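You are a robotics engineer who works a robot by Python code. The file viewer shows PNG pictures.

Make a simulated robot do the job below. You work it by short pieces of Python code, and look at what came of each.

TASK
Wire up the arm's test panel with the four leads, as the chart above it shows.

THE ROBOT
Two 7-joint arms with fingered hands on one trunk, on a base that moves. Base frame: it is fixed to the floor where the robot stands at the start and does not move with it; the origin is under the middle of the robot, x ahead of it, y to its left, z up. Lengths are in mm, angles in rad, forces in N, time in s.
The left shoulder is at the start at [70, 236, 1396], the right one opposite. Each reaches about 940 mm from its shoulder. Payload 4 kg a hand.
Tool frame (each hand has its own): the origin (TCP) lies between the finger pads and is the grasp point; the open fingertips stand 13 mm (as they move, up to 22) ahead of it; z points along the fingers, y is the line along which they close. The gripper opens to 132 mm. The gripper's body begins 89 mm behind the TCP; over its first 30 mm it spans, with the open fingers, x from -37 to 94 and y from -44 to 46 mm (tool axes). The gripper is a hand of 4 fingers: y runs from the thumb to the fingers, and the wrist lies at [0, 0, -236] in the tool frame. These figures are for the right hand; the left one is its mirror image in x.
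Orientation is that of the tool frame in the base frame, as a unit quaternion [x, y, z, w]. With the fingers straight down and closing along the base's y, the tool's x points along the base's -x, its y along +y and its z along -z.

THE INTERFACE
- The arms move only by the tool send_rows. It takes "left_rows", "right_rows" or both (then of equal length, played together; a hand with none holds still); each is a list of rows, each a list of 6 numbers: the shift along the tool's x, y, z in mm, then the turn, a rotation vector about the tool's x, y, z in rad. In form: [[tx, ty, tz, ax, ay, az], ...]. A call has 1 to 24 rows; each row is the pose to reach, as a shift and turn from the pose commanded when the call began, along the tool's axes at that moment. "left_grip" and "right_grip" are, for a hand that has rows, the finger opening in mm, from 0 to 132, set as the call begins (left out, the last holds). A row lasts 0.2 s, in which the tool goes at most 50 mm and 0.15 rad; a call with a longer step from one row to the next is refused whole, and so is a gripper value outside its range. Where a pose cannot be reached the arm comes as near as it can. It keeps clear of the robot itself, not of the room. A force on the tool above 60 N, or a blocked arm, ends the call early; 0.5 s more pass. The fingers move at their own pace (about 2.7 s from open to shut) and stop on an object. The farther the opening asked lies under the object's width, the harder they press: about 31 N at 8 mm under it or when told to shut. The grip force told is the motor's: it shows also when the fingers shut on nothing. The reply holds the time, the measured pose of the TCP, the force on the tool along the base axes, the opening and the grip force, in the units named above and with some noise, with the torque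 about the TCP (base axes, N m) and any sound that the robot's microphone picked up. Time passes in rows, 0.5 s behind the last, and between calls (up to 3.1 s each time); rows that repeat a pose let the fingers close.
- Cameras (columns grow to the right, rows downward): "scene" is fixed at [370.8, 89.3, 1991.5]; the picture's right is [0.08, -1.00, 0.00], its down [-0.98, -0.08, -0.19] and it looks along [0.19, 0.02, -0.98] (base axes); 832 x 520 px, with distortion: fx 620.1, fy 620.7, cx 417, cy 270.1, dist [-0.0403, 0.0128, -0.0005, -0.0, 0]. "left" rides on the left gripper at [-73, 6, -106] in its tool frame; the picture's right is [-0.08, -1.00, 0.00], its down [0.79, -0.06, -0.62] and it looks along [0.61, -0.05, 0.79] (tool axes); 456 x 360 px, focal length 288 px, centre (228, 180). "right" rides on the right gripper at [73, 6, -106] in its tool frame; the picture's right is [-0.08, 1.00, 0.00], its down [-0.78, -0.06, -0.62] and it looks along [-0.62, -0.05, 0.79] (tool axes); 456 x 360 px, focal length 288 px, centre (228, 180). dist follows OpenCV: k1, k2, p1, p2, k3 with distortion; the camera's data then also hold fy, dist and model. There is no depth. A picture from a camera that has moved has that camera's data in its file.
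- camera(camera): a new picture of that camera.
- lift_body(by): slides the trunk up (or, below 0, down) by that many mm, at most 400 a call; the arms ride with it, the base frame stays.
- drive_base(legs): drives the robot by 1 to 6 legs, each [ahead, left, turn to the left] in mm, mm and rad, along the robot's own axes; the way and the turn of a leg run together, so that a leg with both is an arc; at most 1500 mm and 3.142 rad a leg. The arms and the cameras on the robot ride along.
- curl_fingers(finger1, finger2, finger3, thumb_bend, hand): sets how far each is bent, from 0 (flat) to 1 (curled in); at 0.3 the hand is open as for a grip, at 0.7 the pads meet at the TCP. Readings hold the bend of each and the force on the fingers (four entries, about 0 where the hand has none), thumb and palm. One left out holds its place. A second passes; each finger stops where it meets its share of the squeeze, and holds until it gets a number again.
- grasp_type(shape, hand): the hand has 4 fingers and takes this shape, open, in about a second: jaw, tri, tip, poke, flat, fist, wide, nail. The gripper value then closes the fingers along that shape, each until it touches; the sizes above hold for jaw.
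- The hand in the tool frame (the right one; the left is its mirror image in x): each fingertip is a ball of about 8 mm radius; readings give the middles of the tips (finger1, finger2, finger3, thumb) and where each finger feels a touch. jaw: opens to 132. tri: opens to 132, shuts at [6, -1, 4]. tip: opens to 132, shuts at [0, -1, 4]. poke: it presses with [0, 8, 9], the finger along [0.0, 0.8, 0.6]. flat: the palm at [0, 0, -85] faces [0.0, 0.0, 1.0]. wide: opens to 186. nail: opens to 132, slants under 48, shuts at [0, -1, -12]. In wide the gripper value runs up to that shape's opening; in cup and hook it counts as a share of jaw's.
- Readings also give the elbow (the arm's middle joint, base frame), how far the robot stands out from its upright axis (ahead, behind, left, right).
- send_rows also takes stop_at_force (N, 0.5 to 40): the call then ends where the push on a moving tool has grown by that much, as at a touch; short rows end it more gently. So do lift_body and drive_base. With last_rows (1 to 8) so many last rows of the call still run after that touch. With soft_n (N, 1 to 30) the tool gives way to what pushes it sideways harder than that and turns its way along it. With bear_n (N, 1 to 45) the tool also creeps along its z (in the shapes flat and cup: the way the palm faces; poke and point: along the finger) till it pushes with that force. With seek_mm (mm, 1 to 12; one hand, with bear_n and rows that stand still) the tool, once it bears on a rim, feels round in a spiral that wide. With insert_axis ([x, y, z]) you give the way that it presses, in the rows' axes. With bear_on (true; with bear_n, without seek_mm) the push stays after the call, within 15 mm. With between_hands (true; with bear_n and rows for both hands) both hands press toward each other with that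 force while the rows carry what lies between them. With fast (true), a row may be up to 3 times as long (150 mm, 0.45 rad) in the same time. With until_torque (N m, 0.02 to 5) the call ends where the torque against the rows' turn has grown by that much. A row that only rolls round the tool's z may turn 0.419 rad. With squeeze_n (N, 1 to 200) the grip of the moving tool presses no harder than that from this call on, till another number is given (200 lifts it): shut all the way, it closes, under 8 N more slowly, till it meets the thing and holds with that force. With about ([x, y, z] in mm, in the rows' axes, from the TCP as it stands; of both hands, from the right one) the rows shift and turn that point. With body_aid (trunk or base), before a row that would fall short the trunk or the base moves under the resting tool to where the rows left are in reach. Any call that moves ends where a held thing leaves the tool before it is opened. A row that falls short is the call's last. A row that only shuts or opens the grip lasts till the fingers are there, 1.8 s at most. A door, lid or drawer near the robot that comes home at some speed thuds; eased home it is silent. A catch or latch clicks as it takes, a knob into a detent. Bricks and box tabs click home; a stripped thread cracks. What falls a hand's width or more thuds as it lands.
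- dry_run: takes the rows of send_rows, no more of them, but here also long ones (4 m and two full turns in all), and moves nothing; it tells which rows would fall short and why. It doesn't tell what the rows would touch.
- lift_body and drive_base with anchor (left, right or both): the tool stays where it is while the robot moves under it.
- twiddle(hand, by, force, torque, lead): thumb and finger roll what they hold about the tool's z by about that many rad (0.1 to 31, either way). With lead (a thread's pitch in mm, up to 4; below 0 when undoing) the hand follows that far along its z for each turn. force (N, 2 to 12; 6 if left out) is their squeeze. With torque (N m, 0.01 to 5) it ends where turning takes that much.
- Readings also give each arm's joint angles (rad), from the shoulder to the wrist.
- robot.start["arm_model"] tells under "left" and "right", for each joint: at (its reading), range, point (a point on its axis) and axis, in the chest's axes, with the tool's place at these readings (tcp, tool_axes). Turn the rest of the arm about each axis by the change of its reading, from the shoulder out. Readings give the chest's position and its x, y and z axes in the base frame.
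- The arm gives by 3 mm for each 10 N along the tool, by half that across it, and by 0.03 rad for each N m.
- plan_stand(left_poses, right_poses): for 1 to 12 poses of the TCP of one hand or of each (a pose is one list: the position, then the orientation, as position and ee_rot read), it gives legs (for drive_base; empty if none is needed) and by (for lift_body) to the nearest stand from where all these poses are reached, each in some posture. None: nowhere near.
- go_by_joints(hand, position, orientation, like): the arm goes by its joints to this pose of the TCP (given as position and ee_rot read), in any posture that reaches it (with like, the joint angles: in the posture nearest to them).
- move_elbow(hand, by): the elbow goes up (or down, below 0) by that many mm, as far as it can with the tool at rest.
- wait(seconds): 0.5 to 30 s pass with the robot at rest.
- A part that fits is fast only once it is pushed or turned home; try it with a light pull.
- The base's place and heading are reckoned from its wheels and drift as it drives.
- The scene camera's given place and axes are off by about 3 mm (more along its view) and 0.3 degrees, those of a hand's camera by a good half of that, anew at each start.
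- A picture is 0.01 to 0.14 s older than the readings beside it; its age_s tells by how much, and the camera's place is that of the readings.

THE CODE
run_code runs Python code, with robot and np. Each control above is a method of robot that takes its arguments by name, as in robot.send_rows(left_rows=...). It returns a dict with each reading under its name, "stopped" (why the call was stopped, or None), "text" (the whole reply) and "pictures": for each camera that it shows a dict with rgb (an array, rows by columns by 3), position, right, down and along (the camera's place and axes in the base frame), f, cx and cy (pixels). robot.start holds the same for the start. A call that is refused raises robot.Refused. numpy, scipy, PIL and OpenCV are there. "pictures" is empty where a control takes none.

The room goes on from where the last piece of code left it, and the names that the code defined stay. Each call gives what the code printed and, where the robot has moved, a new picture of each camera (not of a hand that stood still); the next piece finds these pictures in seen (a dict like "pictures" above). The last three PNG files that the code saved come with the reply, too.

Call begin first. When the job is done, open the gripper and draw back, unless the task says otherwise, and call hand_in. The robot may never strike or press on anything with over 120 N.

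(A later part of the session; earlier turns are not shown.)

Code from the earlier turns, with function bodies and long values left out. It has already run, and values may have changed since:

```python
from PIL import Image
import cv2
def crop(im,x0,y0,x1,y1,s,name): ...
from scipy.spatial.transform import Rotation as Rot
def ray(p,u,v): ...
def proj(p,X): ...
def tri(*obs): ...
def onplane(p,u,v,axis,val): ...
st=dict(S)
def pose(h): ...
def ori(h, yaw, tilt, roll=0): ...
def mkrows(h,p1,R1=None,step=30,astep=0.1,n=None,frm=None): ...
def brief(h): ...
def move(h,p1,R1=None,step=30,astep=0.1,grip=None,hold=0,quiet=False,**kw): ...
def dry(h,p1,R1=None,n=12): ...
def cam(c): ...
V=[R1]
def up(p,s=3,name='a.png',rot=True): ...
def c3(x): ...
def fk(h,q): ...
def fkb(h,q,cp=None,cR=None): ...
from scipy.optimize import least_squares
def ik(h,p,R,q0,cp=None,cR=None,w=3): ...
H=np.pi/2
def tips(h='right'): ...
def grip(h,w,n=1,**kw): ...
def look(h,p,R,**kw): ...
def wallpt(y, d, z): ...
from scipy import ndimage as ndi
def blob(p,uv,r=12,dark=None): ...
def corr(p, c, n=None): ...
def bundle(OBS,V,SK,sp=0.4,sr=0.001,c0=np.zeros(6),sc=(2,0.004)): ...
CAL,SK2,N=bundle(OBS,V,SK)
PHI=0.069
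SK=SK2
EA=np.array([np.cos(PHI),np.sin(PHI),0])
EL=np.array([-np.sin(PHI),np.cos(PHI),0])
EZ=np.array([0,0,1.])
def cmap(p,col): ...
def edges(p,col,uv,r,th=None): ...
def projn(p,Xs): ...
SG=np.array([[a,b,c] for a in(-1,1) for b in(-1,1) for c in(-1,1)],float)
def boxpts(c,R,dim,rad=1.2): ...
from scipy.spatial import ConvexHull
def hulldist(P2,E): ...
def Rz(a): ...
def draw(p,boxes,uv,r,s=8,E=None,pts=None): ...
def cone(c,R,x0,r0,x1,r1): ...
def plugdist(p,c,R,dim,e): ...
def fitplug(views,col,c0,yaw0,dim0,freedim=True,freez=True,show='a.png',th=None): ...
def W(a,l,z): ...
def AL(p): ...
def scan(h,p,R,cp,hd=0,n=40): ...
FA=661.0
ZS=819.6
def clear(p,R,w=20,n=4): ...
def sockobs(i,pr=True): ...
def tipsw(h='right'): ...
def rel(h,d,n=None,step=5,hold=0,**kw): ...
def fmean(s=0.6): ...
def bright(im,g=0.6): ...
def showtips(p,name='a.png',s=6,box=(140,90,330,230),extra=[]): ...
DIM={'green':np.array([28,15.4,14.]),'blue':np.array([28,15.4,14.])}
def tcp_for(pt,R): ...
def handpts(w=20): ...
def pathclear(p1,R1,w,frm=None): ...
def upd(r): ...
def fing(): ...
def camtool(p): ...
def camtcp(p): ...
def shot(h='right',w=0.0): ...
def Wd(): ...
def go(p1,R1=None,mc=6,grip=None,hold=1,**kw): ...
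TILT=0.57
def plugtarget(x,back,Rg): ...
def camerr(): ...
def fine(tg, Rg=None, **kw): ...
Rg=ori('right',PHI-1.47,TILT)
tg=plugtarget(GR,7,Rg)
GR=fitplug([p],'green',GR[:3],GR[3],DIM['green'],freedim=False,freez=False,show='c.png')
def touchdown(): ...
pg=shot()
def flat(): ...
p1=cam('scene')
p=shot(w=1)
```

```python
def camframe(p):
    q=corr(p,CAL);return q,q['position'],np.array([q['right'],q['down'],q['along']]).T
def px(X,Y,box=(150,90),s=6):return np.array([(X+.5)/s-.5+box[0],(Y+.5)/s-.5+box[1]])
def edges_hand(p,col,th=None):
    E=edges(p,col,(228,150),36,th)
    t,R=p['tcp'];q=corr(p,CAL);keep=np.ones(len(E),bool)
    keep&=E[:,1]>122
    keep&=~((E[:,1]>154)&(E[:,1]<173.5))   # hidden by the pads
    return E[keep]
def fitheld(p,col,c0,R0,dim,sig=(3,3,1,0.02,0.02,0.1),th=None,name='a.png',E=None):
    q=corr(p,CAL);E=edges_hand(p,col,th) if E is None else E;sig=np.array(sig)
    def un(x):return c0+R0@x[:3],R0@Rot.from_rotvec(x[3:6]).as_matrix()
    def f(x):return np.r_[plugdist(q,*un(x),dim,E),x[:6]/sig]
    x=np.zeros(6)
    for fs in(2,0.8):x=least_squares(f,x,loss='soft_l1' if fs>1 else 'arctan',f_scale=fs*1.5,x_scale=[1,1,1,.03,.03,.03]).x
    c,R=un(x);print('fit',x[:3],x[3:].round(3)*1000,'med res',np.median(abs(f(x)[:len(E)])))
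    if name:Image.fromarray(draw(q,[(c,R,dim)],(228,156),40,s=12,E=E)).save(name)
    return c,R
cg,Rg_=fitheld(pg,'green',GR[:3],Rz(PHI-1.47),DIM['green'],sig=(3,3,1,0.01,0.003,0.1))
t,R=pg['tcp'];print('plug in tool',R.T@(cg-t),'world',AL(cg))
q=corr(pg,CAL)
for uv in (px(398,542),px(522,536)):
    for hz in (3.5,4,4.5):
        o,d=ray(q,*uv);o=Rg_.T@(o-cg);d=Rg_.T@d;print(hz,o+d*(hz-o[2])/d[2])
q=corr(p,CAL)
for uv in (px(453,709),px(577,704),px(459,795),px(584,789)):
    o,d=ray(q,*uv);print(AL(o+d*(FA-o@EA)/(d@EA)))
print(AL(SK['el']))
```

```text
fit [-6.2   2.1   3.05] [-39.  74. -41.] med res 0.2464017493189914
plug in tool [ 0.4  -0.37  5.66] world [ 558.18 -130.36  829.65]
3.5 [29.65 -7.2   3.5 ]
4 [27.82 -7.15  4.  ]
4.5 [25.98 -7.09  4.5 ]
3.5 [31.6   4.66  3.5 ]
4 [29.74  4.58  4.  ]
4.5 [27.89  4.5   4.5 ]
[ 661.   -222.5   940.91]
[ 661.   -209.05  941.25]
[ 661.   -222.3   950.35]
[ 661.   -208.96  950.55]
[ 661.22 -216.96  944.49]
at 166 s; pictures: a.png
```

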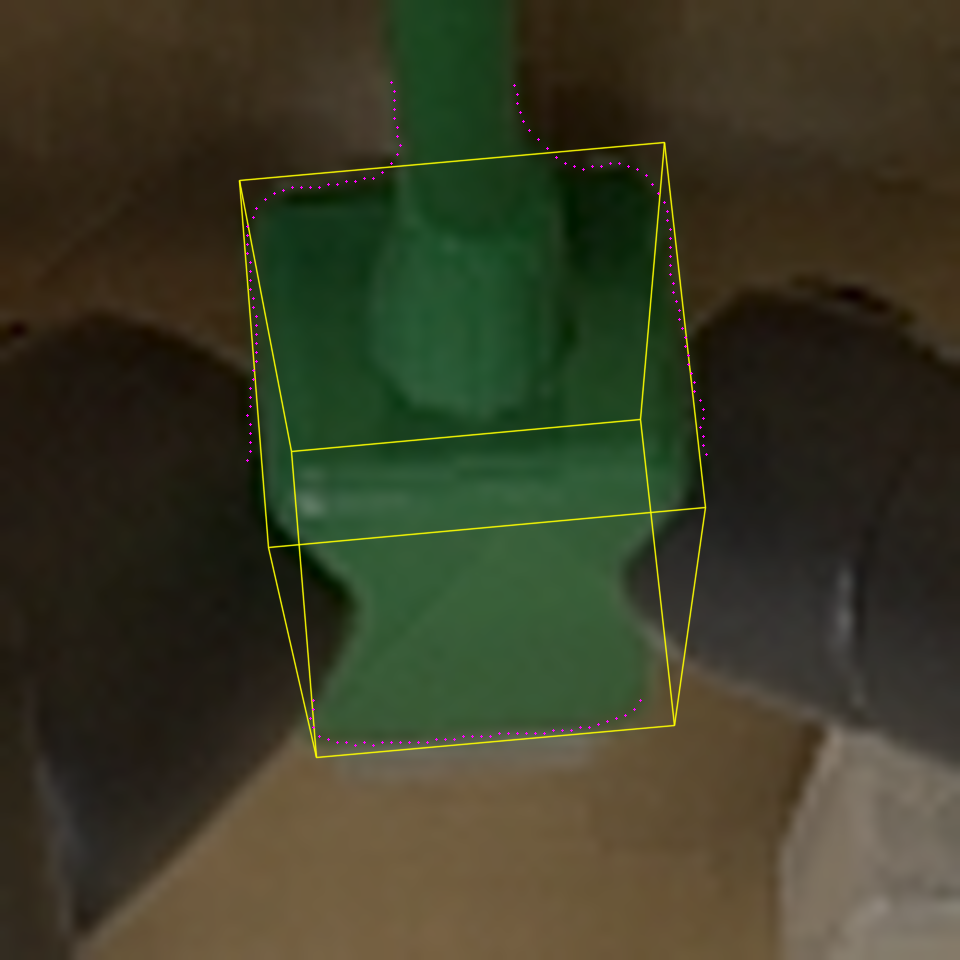

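```python
def chan(p,col):
    im=p['rgb'].astype(float);r,g,b=im[...,0],im[...,1],im[...,2]
    return {'green':g-r,'blue':b-r,'red':r-g,'white':b}[col]
RAD=1.5
def rbox(c,R,dim):
    h=np.array(dim)/2;L=[];D=np.array([[1,0,0],[0,1,0],[0,0,1],[.707,.707,0],[.707,0,.707],[0,.707,.707],[.577,.577,.577],[.92,.38,0],[.38,.92,0],[.92,0,.38],[.38,0,.92],[0,.92,.38],[0,.38,.92]])
    return c+np.concatenate([s*(h-RAD)+s*D*RAD for s in SG])@R.T
def contour(q,c,R,dim,step=1.5):
    P=projn(q,rbox(c,R,dim));Hh=ConvexHull(P);v=P[Hh.vertices];pts=[];nr=[]
    for a,b in zip(v,np.roll(v,-1,0)):
        L=np.linalg.norm(b-a)
        if L<4:continue
        t=(b-a)/L
        for s in np.arange(1,L-0.5,step):pts.append(a+t*s);nr.append([t[1],-t[0]])
    return np.array(pts),np.array(nr)
def measure(p,col,c,R,dim,span=3.0,mask=None):
    q=corr(p,CAL);P,Nn=contour(q,c,R,dim);C=chan(p,col);L=dim[0]/2
    ok=(hulldist(projn(q,cone(c,R,-L,3.8,-L-11,3)),P)>2.5)&(hulldist(projn(q,cone(c,R,-L-8,3,-L-30,4)),P)>2.5)
    if 'tips' in p:
        t,Rt=p['tcp']
        for i in(1,3):
            x=t+Rt@p['tips'][i];d=(x-q['position'])@q['along'];uv=proj(q,x)
            ok&=~((np.linalg.norm(P-uv,axis=1)<9.5*288/d)&(P[:,1]>uv[1]-3.5))
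    if mask is not None:ok&=mask(P,Nn)
    s=np.linspace(-span,span,25);out=[]
    for a,n in zip(P[ok],Nn[ok]):
        xy=a+s[:,None]*n
        if xy.min()<0 or xy[:,0].max()>455 or xy[:,1].max()>359:continue
        v=ndi.map_coordinates(C,[xy[:,1],xy[:,0]],order=1);hi,lo=v[:4].mean(),v[-4:].mean()
        if hi-lo<10:continue
        out.append(a+n*(-span+2*span*np.clip(np.trapezoid((v-lo)/(hi-lo),s)/(2*span),0,1)))
    return np.array(out).reshape(-1,2)
def fit2(ps,col,c0,R0,dim,sig,sdim=(.01,.01,.01),name='a.png',mask=None,pr=True):
    sig=np.r_[sig,sdim];Q=[corr(p,CAL) for p in ps]
    def un(x):return c0+R0@x[:3],R0@Rot.from_rotvec(x[3:6]).as_matrix(),dim+x[6:]
    x=np.zeros(9)
    for span in(6,4,3,3):
        E=[measure(p,col,*un(x),span,mask) for p in ps]
        def f(x):
            c,R,d=un(x);B=rbox(c,R,d);r=np.concatenate([hulldist(projn(q,B),e) for q,e in zip(Q,E) if len(e)])
            return np.r_[np.sign(r)*np.sqrt(np.log1p((r/0.5)**2))*0.7,x/sig]
        x=least_squares(f,x,x_scale=sig).x
    c,R,d=un(x)
    if pr:print('d',x[:3],'rot mrad',x[3:6]*1000,'dim',d,'n',[len(e) for e in E],'res',[round(float(np.median(abs(hulldist(projn(q,rbox(c,R,d)),e)))),2) for q,e in zip(Q,E) if len(e)])
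    if name:Image.fromarray(np.hstack([cv2.resize(draw(q,[(c,R,d)],proj(q,c),int(288*17/((c-q['position'])@q['along']))+6,s=10,E=e),(640,640) if len(ps)<3 else (400,400),interpolation=cv2.INTER_AREA) for q,e in zip(Q,E)])).save(name)
    return c,R,d
fit2([V[12],V[13],V[11],V[2]],'green',np.array([619.6,-27.6,826.6]),Rz(PHI-H),DIM['green'],(3,3,2,1e-4,1e-4,.1),(2,2,2),name='b.png')
fit2([V[12],V[1],V[9]],'blue',np.array([564,59.7,826.6]),Rz(PHI-H),DIM['green'],(3,3,2,1e-4,1e-4,.1),(2,2,2),name=None)
cg,Rg_,dg=fit2([pg],'green',GR[:3],Rz(PHI-1.47),DIM['green'],(1,3,1.5,.03,.05,.1),(.3,1,.3))
```

```text
d [ 0.78  1.24 -0.31] rot mrad [ 0.    0.   -7.73] dim [27.44 15.2  13.45] n [46, 61, 49, 39] res [0.07, 0.68, 0.52, 0.26]
d [ 0.24  0.97 -2.74] rot mrad [  0.     0.   -11.24] dim [27.62 15.14 14.69] n [64, 35, 63] res [0.13, 0.24, 0.14]
d [0.03 2.33 0.36] rot mrad [-10.82   5.9    3.19] dim [28.   15.94 13.99] n [51] res [0.08]
at 166 s; pictures: b.png, a.png
```

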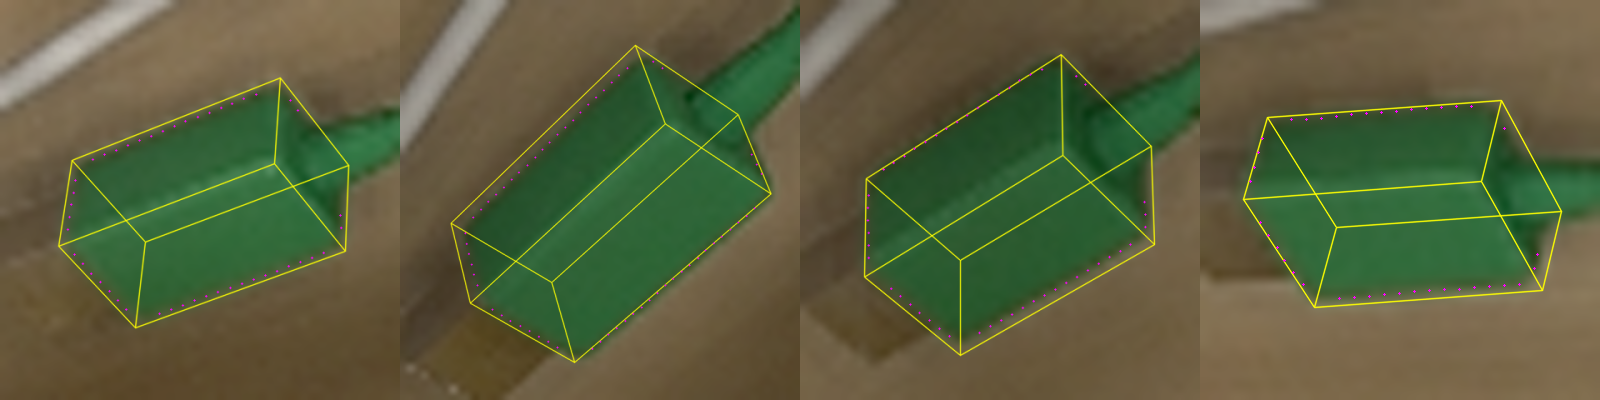

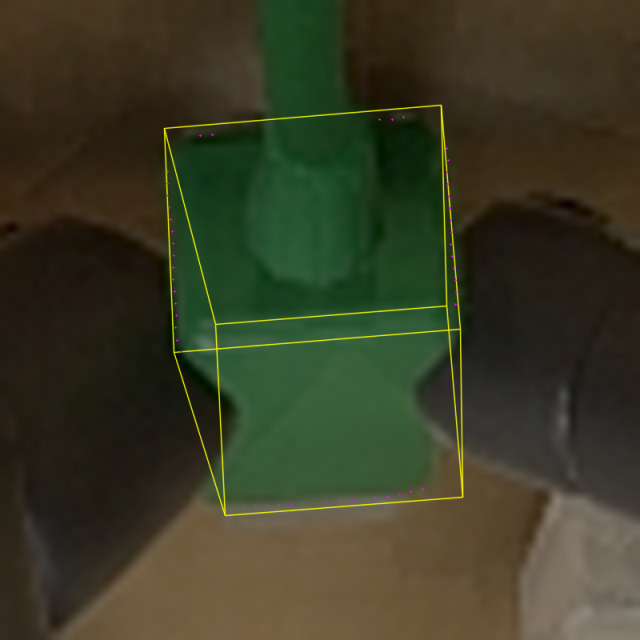

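```python
def zoom(p,name='a.png',box=(196,118,260,198),s=14,g=0.6):
    x0,y0,x1,y1=box
    im=cv2.resize(bright(p['rgb'],g)[y0:y1,x0:x1],None,fx=s,fy=s,interpolation=cv2.INTER_CUBIC)
    for u in range(x0,x1):
        if u%4==0:X=int((u-x0+.5)*s);cv2.line(im,(X,0),(X,10),(255,255,0),1);cv2.putText(im,str(u),(X-14,24),0,0.45,(255,255,0),1)
    for v in range(y0,y1):
        if v%4==0:Y=int((v-y0+.5)*s);cv2.line(im,(0,Y),(10,Y),(255,255,0),1);cv2.putText(im,str(v),(12,Y+4),0,0.45,(255,255,0),1)
    if name:Image.fromarray(im).save(name)
    return im
def inplug(p,c,R,uv,x):
    o,d=ray(corr(p,CAL),*uv);o=R.T@(o-c);d=R.T@d;return o+d*(x-o[0])/d[0]
for uv,x in [(px(358,320),-13),(px(570,310),-13),(px(381,520),13),(px(556,505),13),(px(398,542),25),(px(522,536),25)]:print(inplug(pg,cg,Rg_,uv,x))
zoom(p);zoom(pg,'b.png')
```

```text
[-13.    -7.77  -1.18]
[-13.     8.34  -0.54]
[13.   -9.2   5.71]
[13.    6.43  5.59]
[25.   -8.81  3.74]
[25.    3.11  4.11]
at 166 s; pictures: a.png, b.png
```

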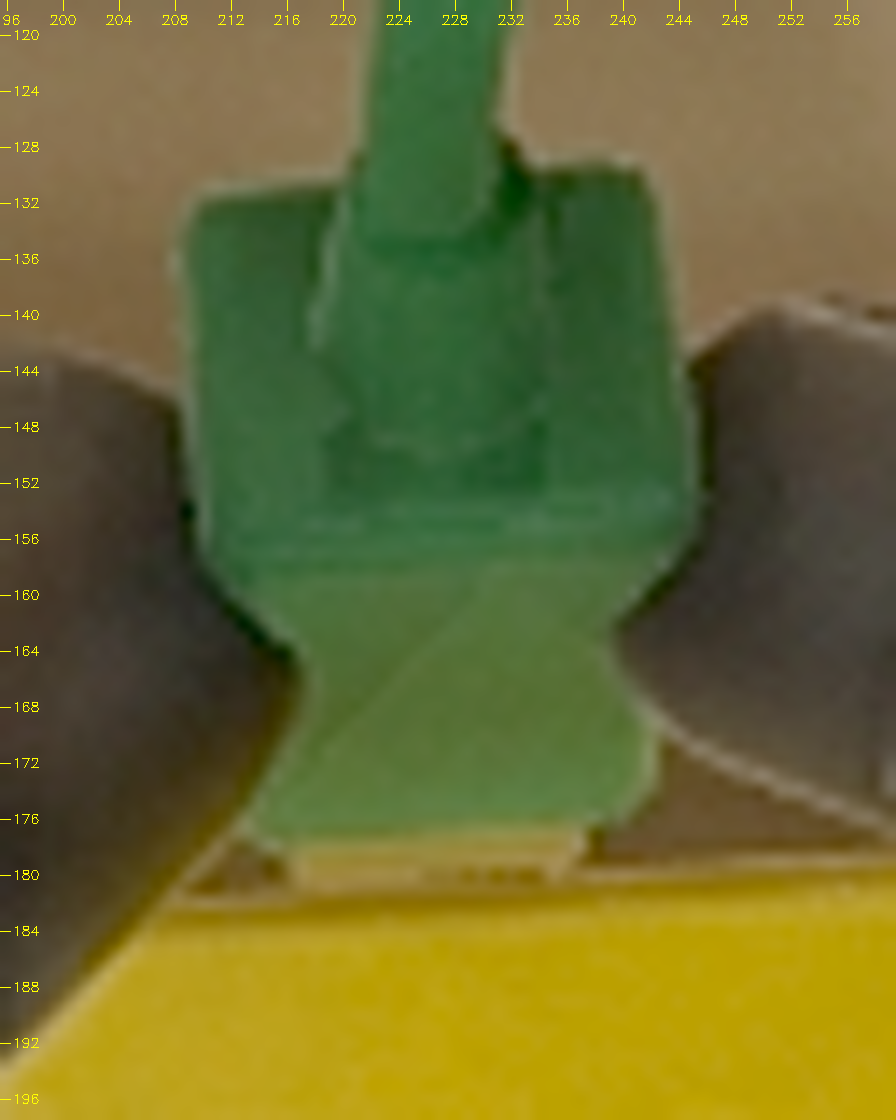

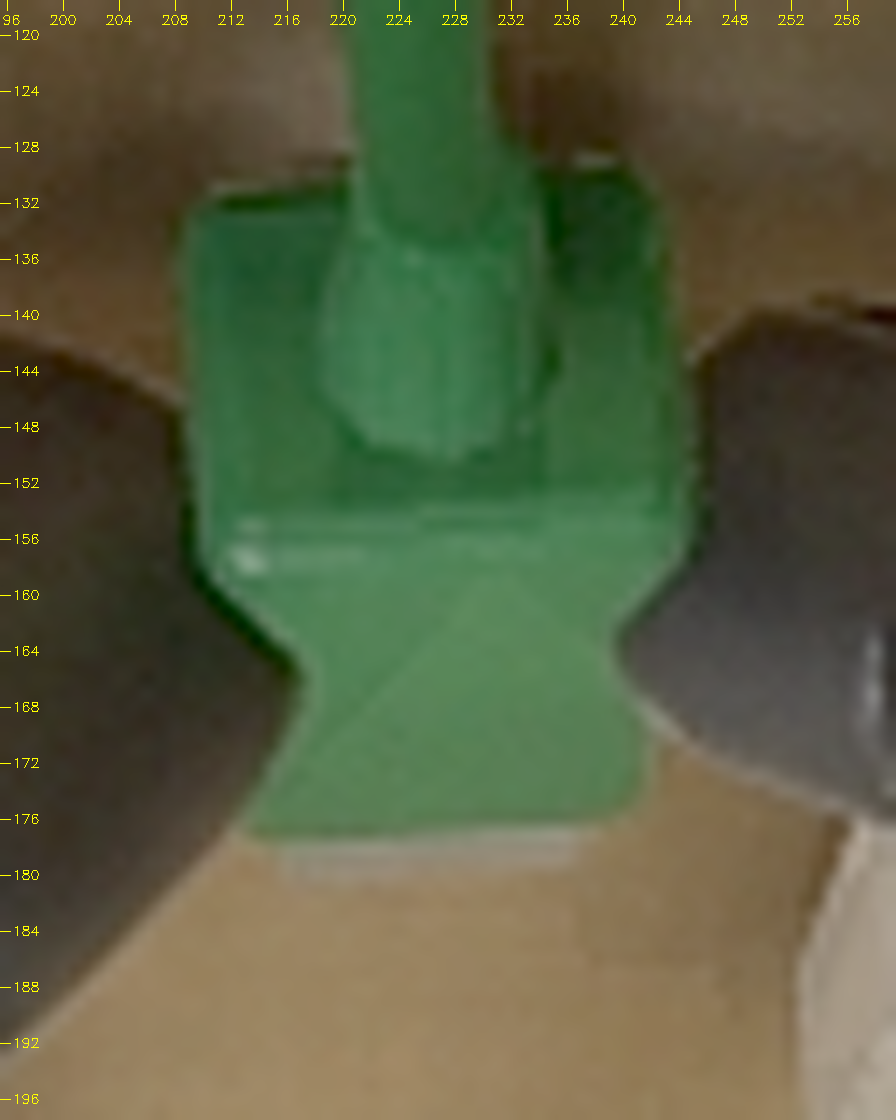

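```python
def sethold(p,tip,R):
    global HT,HR
    q,o,Rc=camframe(p);HT=Rc.T@(tip-o);HR=Rc.T@R
def held(p):
    q,o,Rc=camframe(p);return o+Rc@HT,Rc@HR
sethold(pg,cg+Rg_@np.array([25,-2.85,0]),Rg_@Rz(-0.078))
RW=Rz(PHI)
def onface(p,uv,a=None):
    o,d=ray(corr(p,CAL),*uv);return o+d*((FA if a is None else a)-o@EA)/(d@EA)
def place(tip,Rt=RW,p=None,rot=True,step=3,hold=2,**kw):
    p=p or shot();t,R=held(p);dR=Rt@R.T if rot else np.eye(3)
    t0,R0=p['tcp'];t1=tip+dR@(t0-t);R1=dR@R0
    c=clear(t1,R1,14,1)[0]
    if c[0]<-1:raise RuntimeError(str(c))
    rows=mkrows('right',t1,R1,step=step,astep=0.03,frm=(t0,R0));rows+=[rows[-1]]*hold
    return upd(robot.send_rows(right_rows=rows,**kw))
def report(p,S_):
    t,R=held(p);print('tip-socket (a,l,z)',AL(t)-AL(S_),'rot mrad',Rot.from_matrix(RW.T@R).as_rotvec()*1000,'F',st['right_wrist_force'])
def findsock(p,k,r=None):
    q=corr(p,CAL);d=(SK[k]-q['position'])@q['along']
    b=blob(p,proj(q,SK[k]),r=r or (int(288*10.5/d) if k not in('POWER','24V') else int(288*6/d)+2),dark=25 if k=='pend' else None)
    if b is None:print('no socket');return None
    x=onface(p,b[0]);print(k,AL(x),'area',round(b[1]*(d/288)**2));return x
Sx=findsock(p,'el');report(p,Sx)
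place(Sx-12*EA-15*EZ,step=5)
pref=shot(w=0.6);report(pref,Sx);Sx=findsock(pref,'el')
place(Sx-5*EA-13*EZ,p=pref)
p=shot(w=0.6);report(p,Sx)
rel('right',9*EA,step=0.5,stop_at_force=2);f=fmean();print(f)
p=shot();report(p,Sx);zoom(p,box=(190,120,270,230),s=10);fing()
```

```text
el [ 661.   -215.67  945.9 ] area 109
tip-socket (a,l,z) [-26.67  -3.69 -18.98] rot mrad [-10.66   6.34 -82.96] F [0.4, 0.4, 0.2]
tip-socket (a,l,z) [-12.64   0.05 -15.88] rot mrad [-1.01  3.48  3.57] F [0.5, 0.2, -0.3]
el [ 661.   -216.    945.12] area 109
tip-socket (a,l,z) [ -4.9    0.27 -12.99] rot mrad [-2.76  3.34  3.08] F [0.5, -0.2, 0.9]
  >> stopped in row 16 (right hand): the force on the tool changed by as much as was asked; the commanded pose now lies on the row's line, as far along as the tool got
[-0.5 -1.1 -0.4]
tip-socket (a,l,z) [ -0.22   1.14 -12.01] rot mrad [-3.39  0.83  5.15] F [-0.5, -1.1, -0.4]
w 102.3 gf 29.8 ff [0.0, 29.1, 0.0, 0.1, 29.2, 0.0] touch [None, [-0.1, 7.5, 4.4], None, [0.2, -8.4, 2.4]] tips [-0.1, 12.1, 3.6] [-0.2, -13.5, 1.9] F [-0.5, -1.1, -0.4] p [ 626.51 -214.4   940.5 ]
at 174 s; pictures: scene, right, a.png
```

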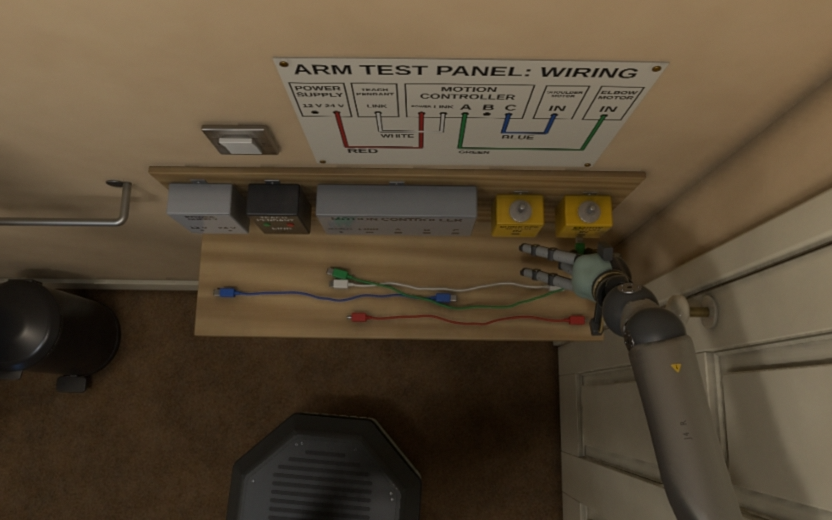

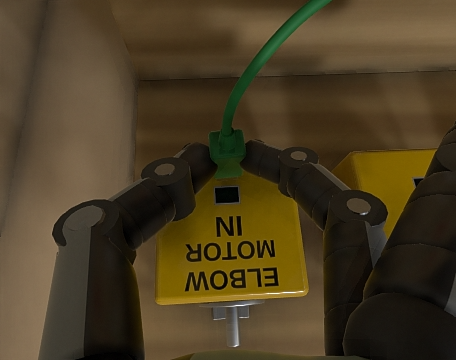

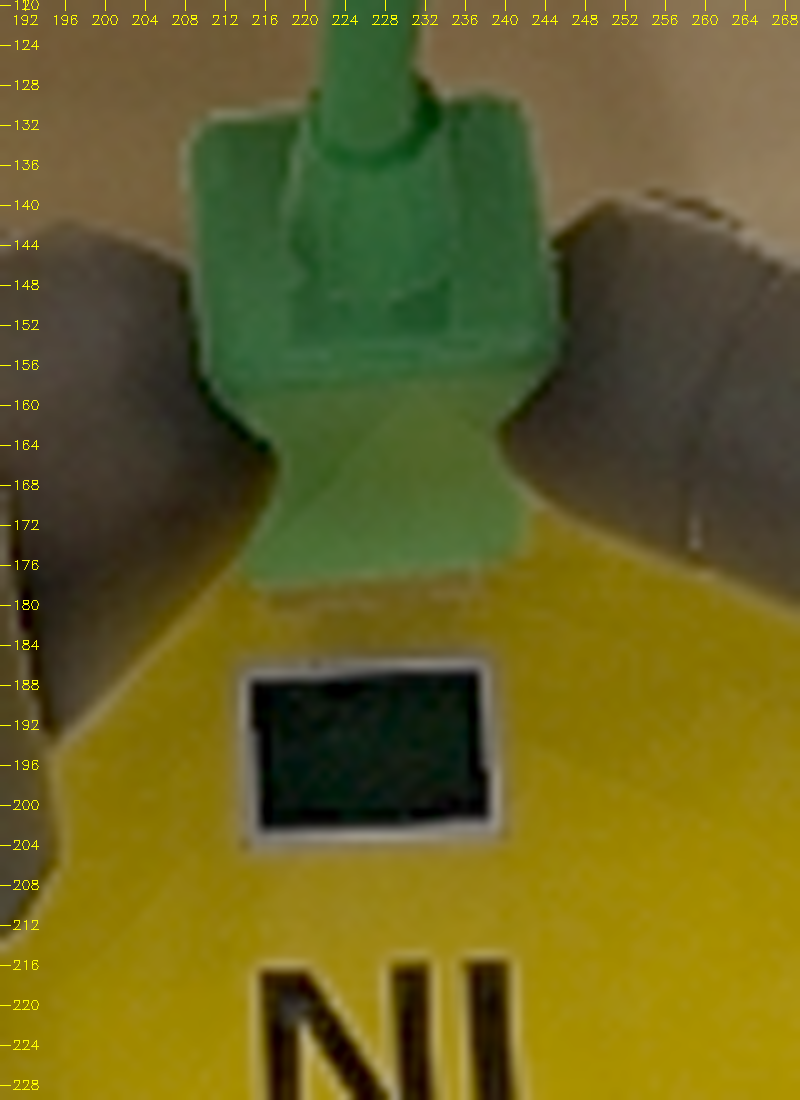

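```python
for i in range(3):
    rel('right',0.7*EA,n=1);f=fmean();p=shot();report(p,Sx)
    if f@EA<-2:break
def rect(p,c,l0=-25,l1=25,z0=-12,z1=45,s=4):
    q=corr(p,CAL);ls=np.arange(l0,l1,1/s);zs=np.arange(z1,z0,-1/s);Lg,Zg=np.meshgrid(ls,zs)
    Xs=c+Lg.reshape(-1,1)*EL+Zg.reshape(-1,1)*EZ;uv=projn(q,Xs).reshape(*Lg.shape,2).astype(np.float32)
    return cv2.remap(p['rgb'],uv[...,0],uv[...,1],cv2.INTER_CUBIC)
def track(pr,p,Sr,z0=10,z1=30,hl=16):
    # where the socket (Sr in picture pr) is in the frame of picture p, from the label above it
    a=rect(pr,Sr,-hl,hl,z0,z1).astype(np.float32).mean(2);b=rect(p,Sr,-hl-5,hl+5,z0-5,z1+5).astype(np.float32).mean(2)
    m=cv2.matchTemplate(b,a,cv2.TM_CCOEFF_NORMED);j,i=np.unravel_index(m.argmax(),m.shape)
    sub=lambda v:0.5*(v[0]-v[2])/(v[0]-2*v[1]+v[2]) if len(v)==3 else 0
    dl=(i+sub(m[j,i-1:i+2])-20)/4;dz=-(j+sub(m[j-1:j+2,i])-20)/4
    return Sr+dl*EL+dz*EZ,round(float(m.max()),2)
pref=p;Sr=findsock(pref,'el');report(pref,Sr);print(AL(onface(p,(226.7,180))))
```

```text
tip-socket (a,l,z) [ -0.08   0.89 -12.02] rot mrad [-3.22  1.56  5.46] F [-2.0, 0.9, 1.0]
tip-socket (a,l,z) [  0.6    0.84 -13.21] rot mrad [-2.53  5.44  4.67] F [-4.3, -0.1, -0.2]
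el [ 661.   -215.48  945.06] area 110
tip-socket (a,l,z) [  0.6    0.32 -13.15] rot mrad [-2.53  5.44  4.67] F [-4.3, -0.1, -0.2]
[ 661.   -214.92  936.42]
at 176 s; pictures: scene
```

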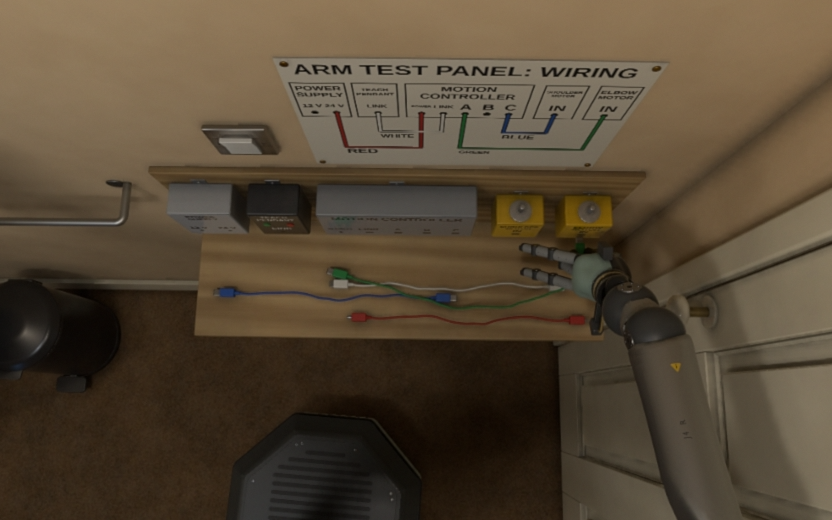

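```python
def align(gap=2,dz=0,dl=0,n=4,tol=0.25,**tk):
    for i in range(n+1):
        p=shot(w=0.5);S_,m=track(pref,p,Sr,**tk);print(m,end=' ');report(p,S_)
        e=S_-gap*EA+dz*EZ+dl*EL-held(p)[0]
        if (abs(e@EL)<tol and abs(e[2])<tol and abs(e@EA)<0.8) or i==n:return p,S_
        if m<0.7:raise RuntimeError('track')
        rel('right',e,step=2,hold=1)
rel('right',-4*EA,step=2,hold=1)
rel('right',12.5*EZ,step=3,hold=1)
p,S_=align(dz=-0.3);zoom(p,box=(190,120,270,230),s=10)
```

```text
0.95 tip-socket (a,l,z) [-0.96 -0.35 -0.53] rot mrad [-2.58  3.1   4.8 ] F [0.5, -0.2, 0.1]
0.96 tip-socket (a,l,z) [-2.37  0.28 -0.48] rot mrad [-1.08  4.69  2.97] F [0.5, 0.4, 0.5]
0.96 tip-socket (a,l,z) [-2.38  0.33 -0.49] rot mrad [-1.06  4.74  3.06] F [-0.2, 0.5, 0.6]
0.96 tip-socket (a,l,z) [-2.38  0.33 -0.5 ] rot mrad [-1.08  4.74  3.02] F [0.7, 0.2, -0.4]
0.96 tip-socket (a,l,z) [-1.39  0.02  0.48] rot mrad [-1.14  3.66  5.2 ] F [0.0, 0.7, 0.1]
at 182 s; pictures: scene, right, a.png
```

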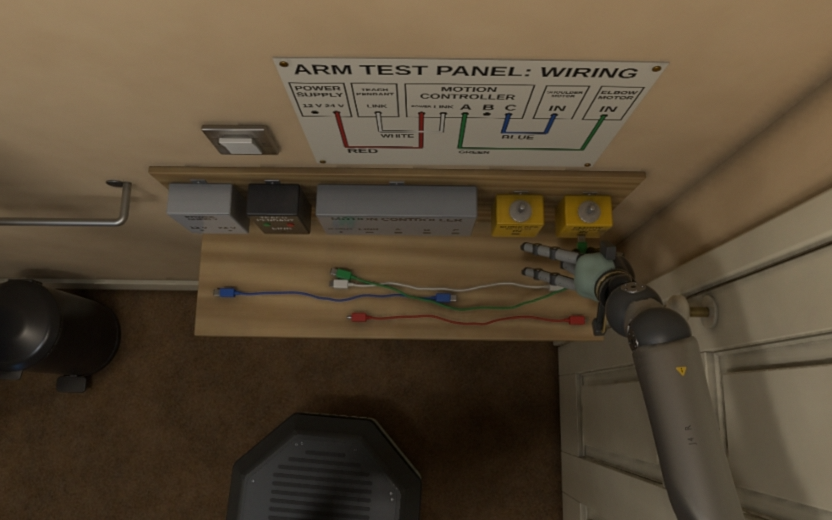

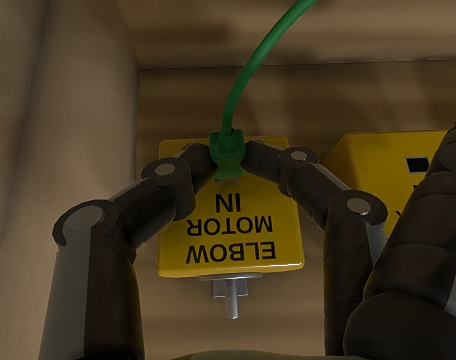

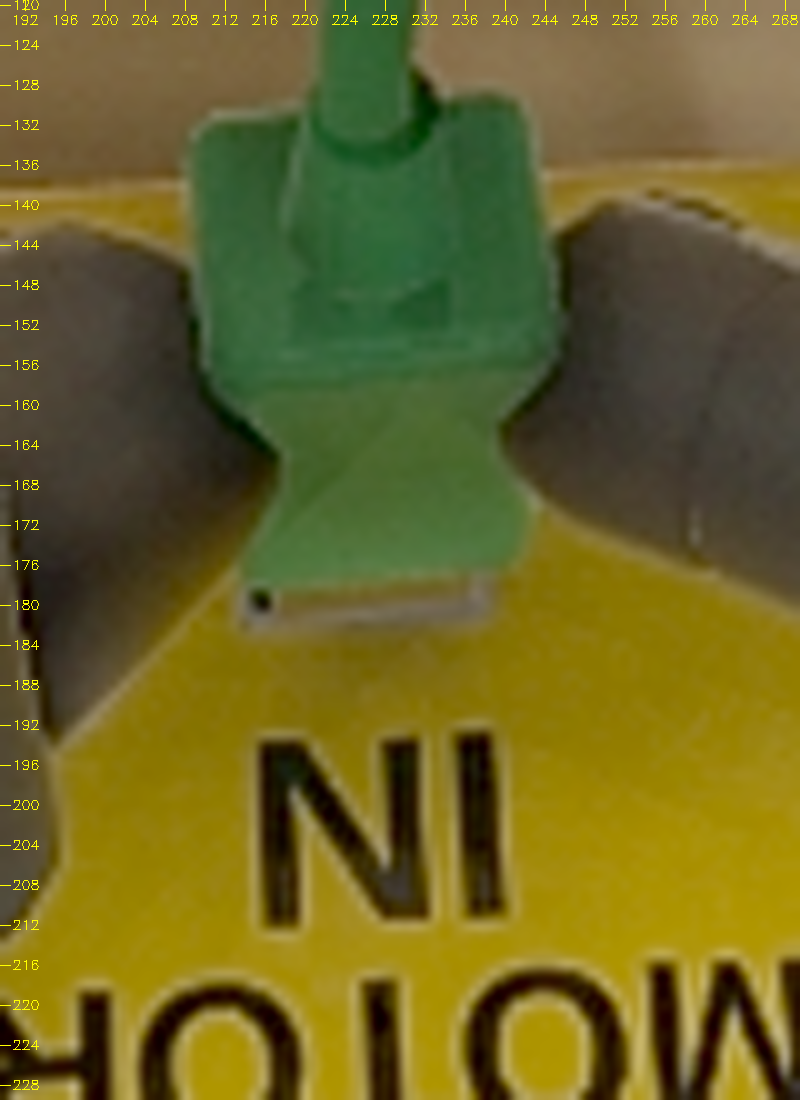

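```python
def state(**tk):
    f=fmean();p=shot();S_,m=track(pref,p,Sr,**tk);print(m,end=' ');report(p,S_);return p
rel('right',-0.9*EZ-0.3*EL,n=1,hold=1);p=state()
rel('right',8*EA,step=0.5,stop_at_force=5);p=state();fing()
zoom(p,box=(190,120,270,230),s=10)
```

```text
0.95 tip-socket (a,l,z) [-1.33 -0.38 -0.62] rot mrad [-2.9   2.99  5.31] F [0.3, 0.2, -0.3]
  >> stopped in row 16 (right hand): the force on the tool changed by as much as was asked; the commanded pose now lies on the row's line, as far along as the tool got
0.96 tip-socket (a,l,z) [ 3.9  -0.79 -1.07] rot mrad [-1.68  0.07 -3.44] F [-0.8, 1.0, -0.7]
w 102.2 gf 29.3 ff [0.0, 30.0, 0.0, 0.0, 28.9, 0.0] touch [None, [0.1, 7.7, 3.5], None, [-0.1, -7.6, 2.4]] tips [-0.1, 12.1, 3.6] [-0.2, -13.5, 1.9] F [-0.8, 1.0, -0.7] p [ 630.81 -216.01  951.4 ]
at 188 s; pictures: scene, right, a.png
```

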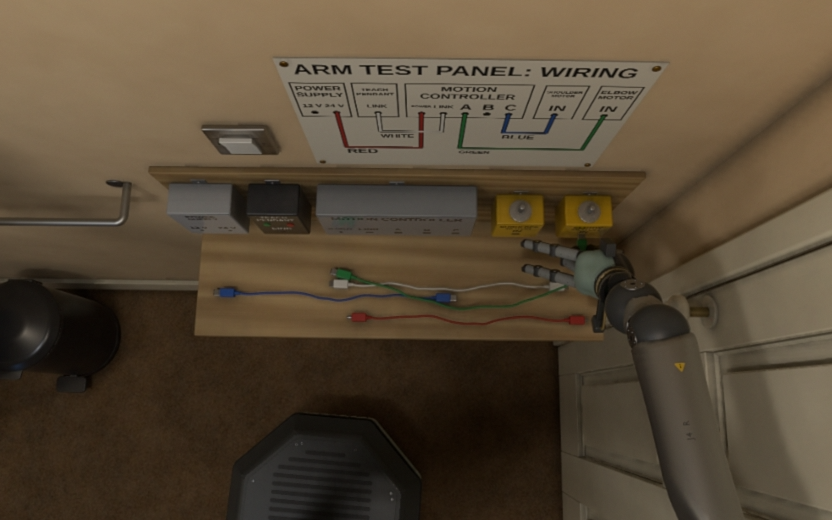

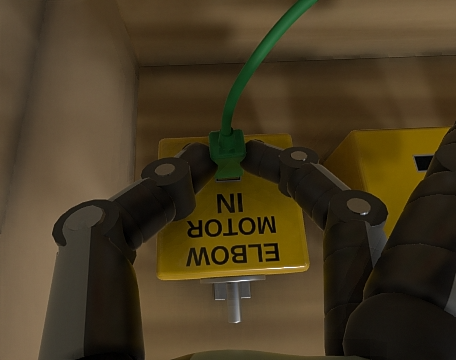

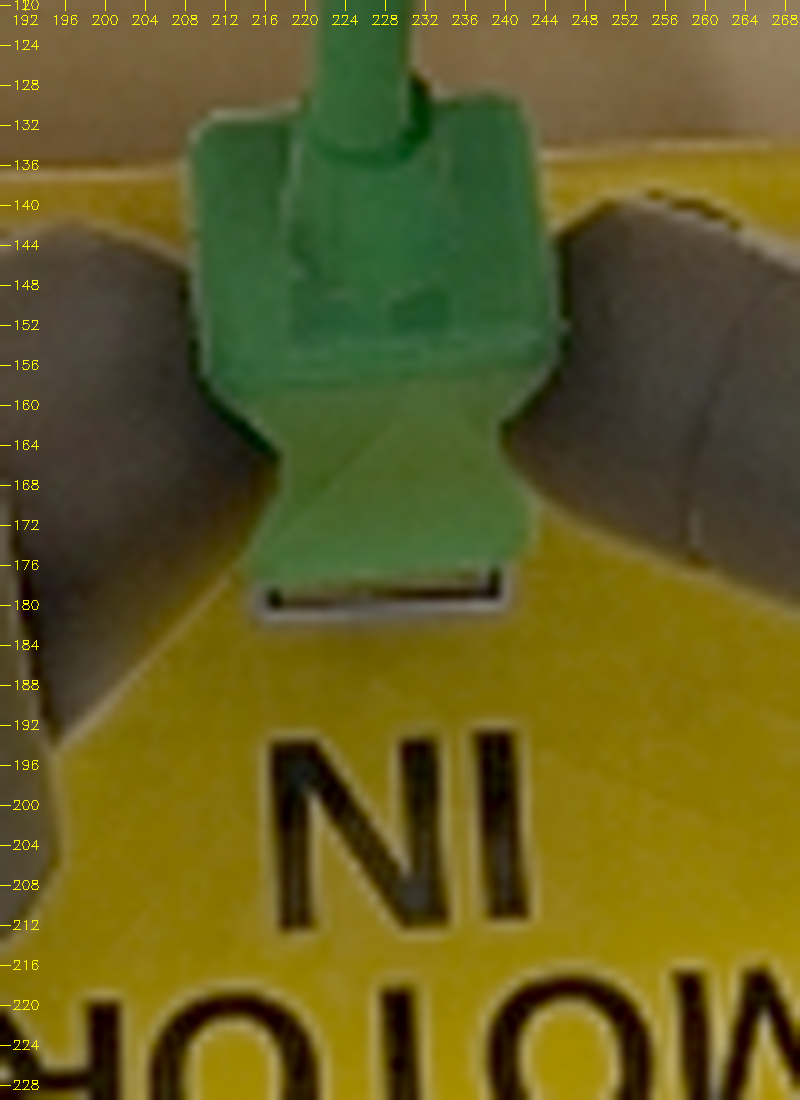

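```python
rel('right',0.4*EL+0.4*EZ,n=1)
for i in range(10):
    rel('right',1.5*EA,n=2);p=state();f=np.array(st['right_wrist_force'])
    if f@EA<-17 or np.linalg.norm(f)>20:break
fing();zoom(p,box=(190,120,270,230),s=10)
```

```text
0.95 tip-socket (a,l,z) [ 5.06 -0.41 -0.72] rot mrad [ 0.32  1.76 -2.93] F [-4.1, -0.8, -1.0]
0.96 tip-socket (a,l,z) [ 4.1  -0.76 -0.86] rot mrad [ 0.65  3.24 -2.97] F [-5.8, 0.0, 0.9]
0.95 tip-socket (a,l,z) [ 7.4  -0.39 -1.12] rot mrad [ 0.08  2.96 -4.44] F [-5.3, 0.8, -0.4]
0.94 tip-socket (a,l,z) [ 6.77 -0.43 -0.62] rot mrad [ 0.07  4.13 -3.82] F [-7.2, -0.5, -0.1]
0.94 tip-socket (a,l,z) [ 7.18 -0.45 -0.95] rot mrad [-0.01  4.03 -3.97] F [-8.0, -0.6, 0.9]
0.94 tip-socket (a,l,z) [ 8.37 -0.53 -0.86] rot mrad [ 1.57  4.55 -5.34] F [-9.9, -0.6, -0.1]
0.93 tip-socket (a,l,z) [ 9.92 -0.55 -1.51] rot mrad [ 0.17  5.5  -4.3 ] F [-11.3, -0.6, 1.7]
0.93 tip-socket (a,l,z) [10.66 -0.61 -1.41] rot mrad [ 0.93  9.65 -4.15] F [-13.4, 0.2, 0.5]
  >> heard: snap
0.84 tip-socket (a,l,z) [14.12 -0.56 -1.09] rot mrad [ 1.12  7.15 -5.01] F [-10.4, -0.1, 0.8]
0.83 tip-socket (a,l,z) [13.92 -0.59 -0.87] rot mrad [ 0.13  7.56 -2.81] F [-10.4, -1.6, -0.5]
w 101.7 gf 31.5 ff [0.0, 31.8, 0.1, 0.1, 30.8, 0.0] touch [None, [-0.1, 8.2, 4.3], None, [0.2, -8.5, 2.1]] tips [-0.1, 12.1, 3.6] [-0.2, -13.5, 1.9] F [-10.4, -1.6, -0.5] p [ 641.21 -216.32  951.6 ]
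at 201 s; pictures: scene, right, a.png
```

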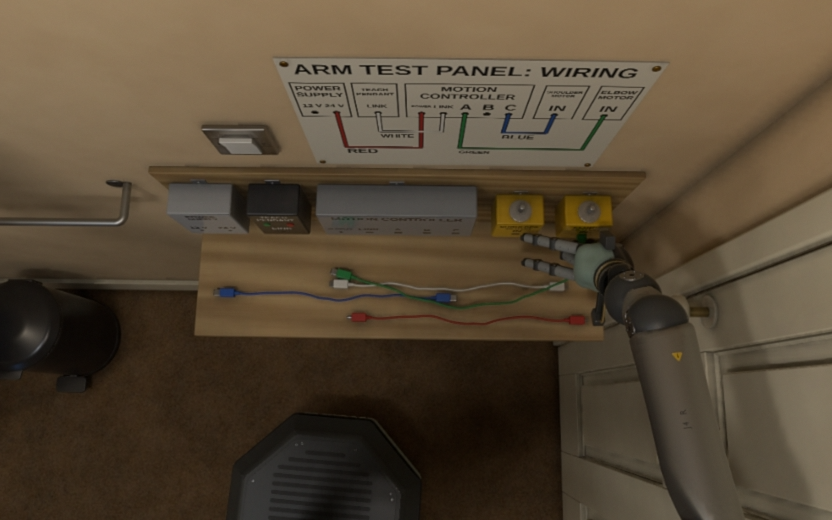

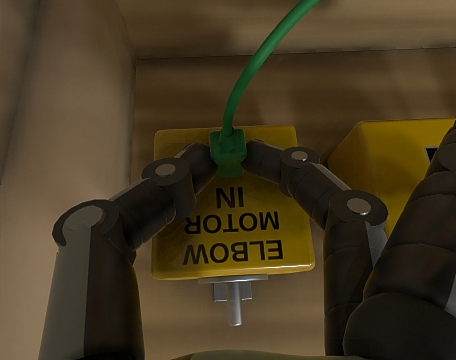

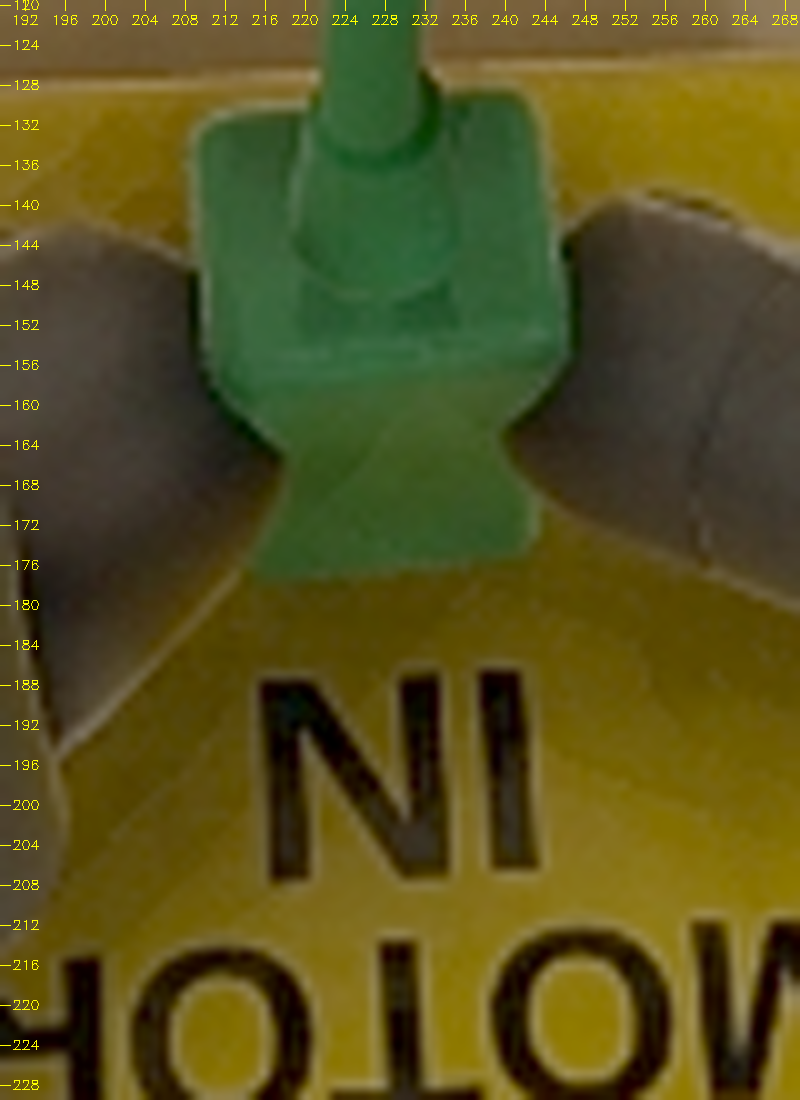

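```python
rel('right',1.5*EA,n=2);p=state()
for i in range(10):
    rel('right',-1.2*EA,n=2);p=state();f=np.array(st['right_wrist_force'])
    if f@EA>2.5:break
fing();zoom(p,box=(190,120,270,230),s=10)
```

```text
0.83 tip-socket (a,l,z) [13.65 -0.61 -0.94] rot mrad [-0.5   9.75 -5.09] F [-13.8, -0.3, 1.6]
0.82 tip-socket (a,l,z) [15.45 -0.53 -1.29] rot mrad [-0.83  6.45 -5.49] F [-11.8, 0.1, 0.6]
0.83 tip-socket (a,l,z) [15.34 -0.49 -1.24] rot mrad [-0.68  5.06 -5.62] F [-9.0, -1.7, -0.4]
0.83 tip-socket (a,l,z) [13.98 -0.51 -0.86] rot mrad [-0.96  3.66 -6.71] F [-6.9, 0.3, 0.0]
0.84 tip-socket (a,l,z) [13.91 -0.53 -0.75] rot mrad [-0.52  2.72 -5.53] F [-5.5, 0.5, -1.3]
0.85 tip-socket (a,l,z) [13.92 -0.37 -0.71] rot mrad [-0.2   1.99 -5.  ] F [-2.8, -0.7, -2.2]
0.85 tip-socket (a,l,z) [14.53 -0.31 -0.92] rot mrad [ 0.73  0.01 -1.98] F [-0.7, 0.7, -1.4]
0.85 tip-socket (a,l,z) [14.26 -0.1  -0.69] rot mrad [ 0.64 -0.24 -2.49] F [1.8, -1.2, -2.1]
0.85 tip-socket (a,l,z) [14.14 -0.01 -0.59] rot mrad [ 0.46 -1.46 -2.41] F [4.0, -0.1, -2.5]
w 101.7 gf 29.3 ff [0.1, 29.4, 0.0, 0.1, 30.4, 0.0] touch [None, [0.2, 8.8, 3.9], None, [0.4, -7.9, 3.8]] tips [0.1, 11.7, 4.9] [-0.2, -13.5, 1.9] F [4.0, -0.1, -2.5] p [ 640.08 -215.34  953.2 ]
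at 212 s; pictures: scene, a.png
```

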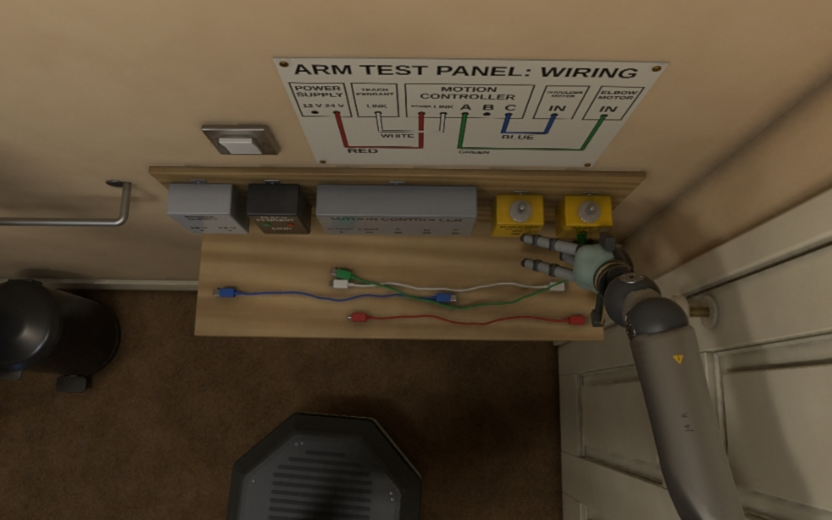

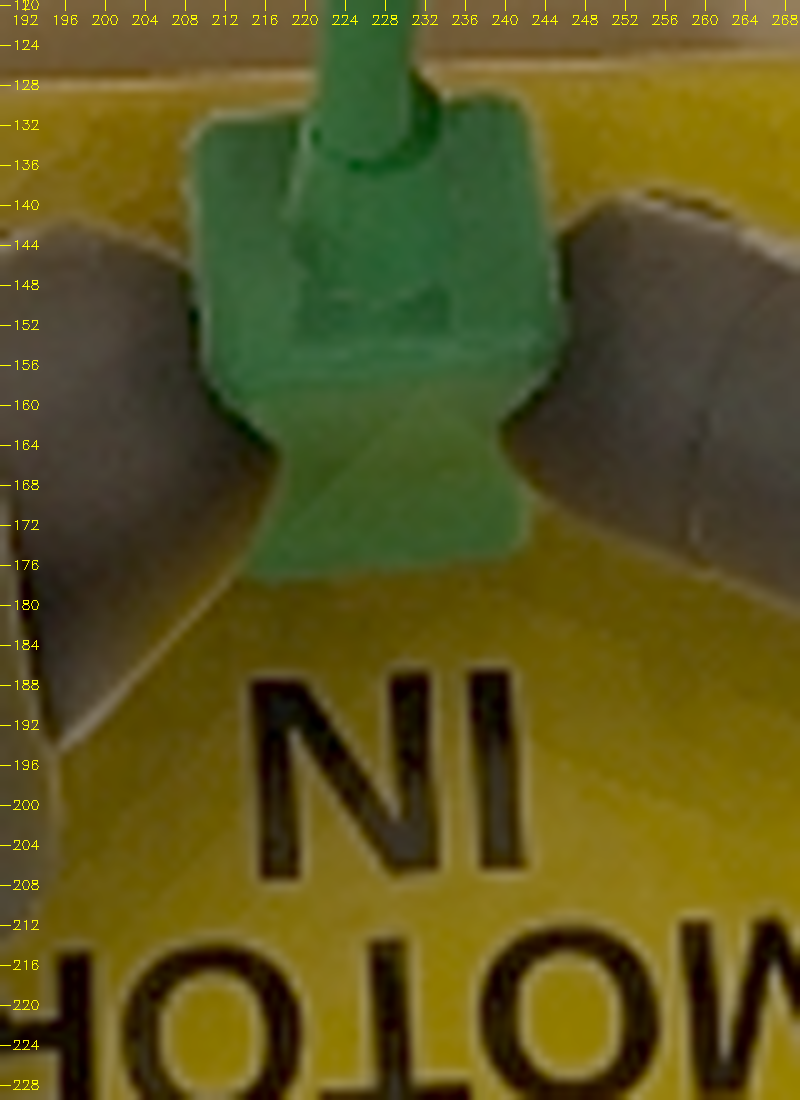

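```python
def release(up=35):
    grip('right',30);fing();R=pose('right')[1]
    rel('right',-R[:,2]*up,step=6,hold=1);print(st['right_wrist_force'])
rel('right',3*EA-0.5*EZ,n=2);print(fmean())
release()
pa=shot(w=0.5)
go(W(570,-170,1000),ori('right',PHI-0.5,0.3),step=15)
pb=shot(w=0.5)
go(W(500,-60,1040),ori('right',PHI+0.1,0.0),step=25)
pc=shot(w=0.5)
up(pa,2,'a.png',False);up(pb,2,'b.png',False);up(pc,3,'c.png',False)
```

```text
[-2.6  0.6 -0.6]
w 30.3 gf 0.0 ff [0.0, 0.1, 0.0, 0.0, 0.0, 0.0] touch None tips [-0.6, 23.2, 4.7] [0.2, -25.6, 4.6] F [0.6, -0.3, -0.3] p [ 640.43 -215.97  952.1 ]
[0.1, 0.0, 0.4]
at [ 570.8  -171.96 1001.7 ] err [ 0.8  -1.96  1.7 ] aerr 0.004 F [ 0.3 -0.4  0.2] gf 0.1 clr (15.6, 'sp', 'sh') J [ 2.   1.2 -2.   1.8 -1.3 -0.1  1. ]
at [ 501.11  -57.79 1038.7 ] err [ 1.11  2.21 -1.3 ] aerr 0.005 F [0.6 0.6 0.2] gf 0.0 clr (18.3, 'sp', 'sh') J [ 2.2  1.1 -2.2  2.  -1.4  0.2  0.7]
at 222 s; pictures: scene, right, a.png, b.png, c.png
```

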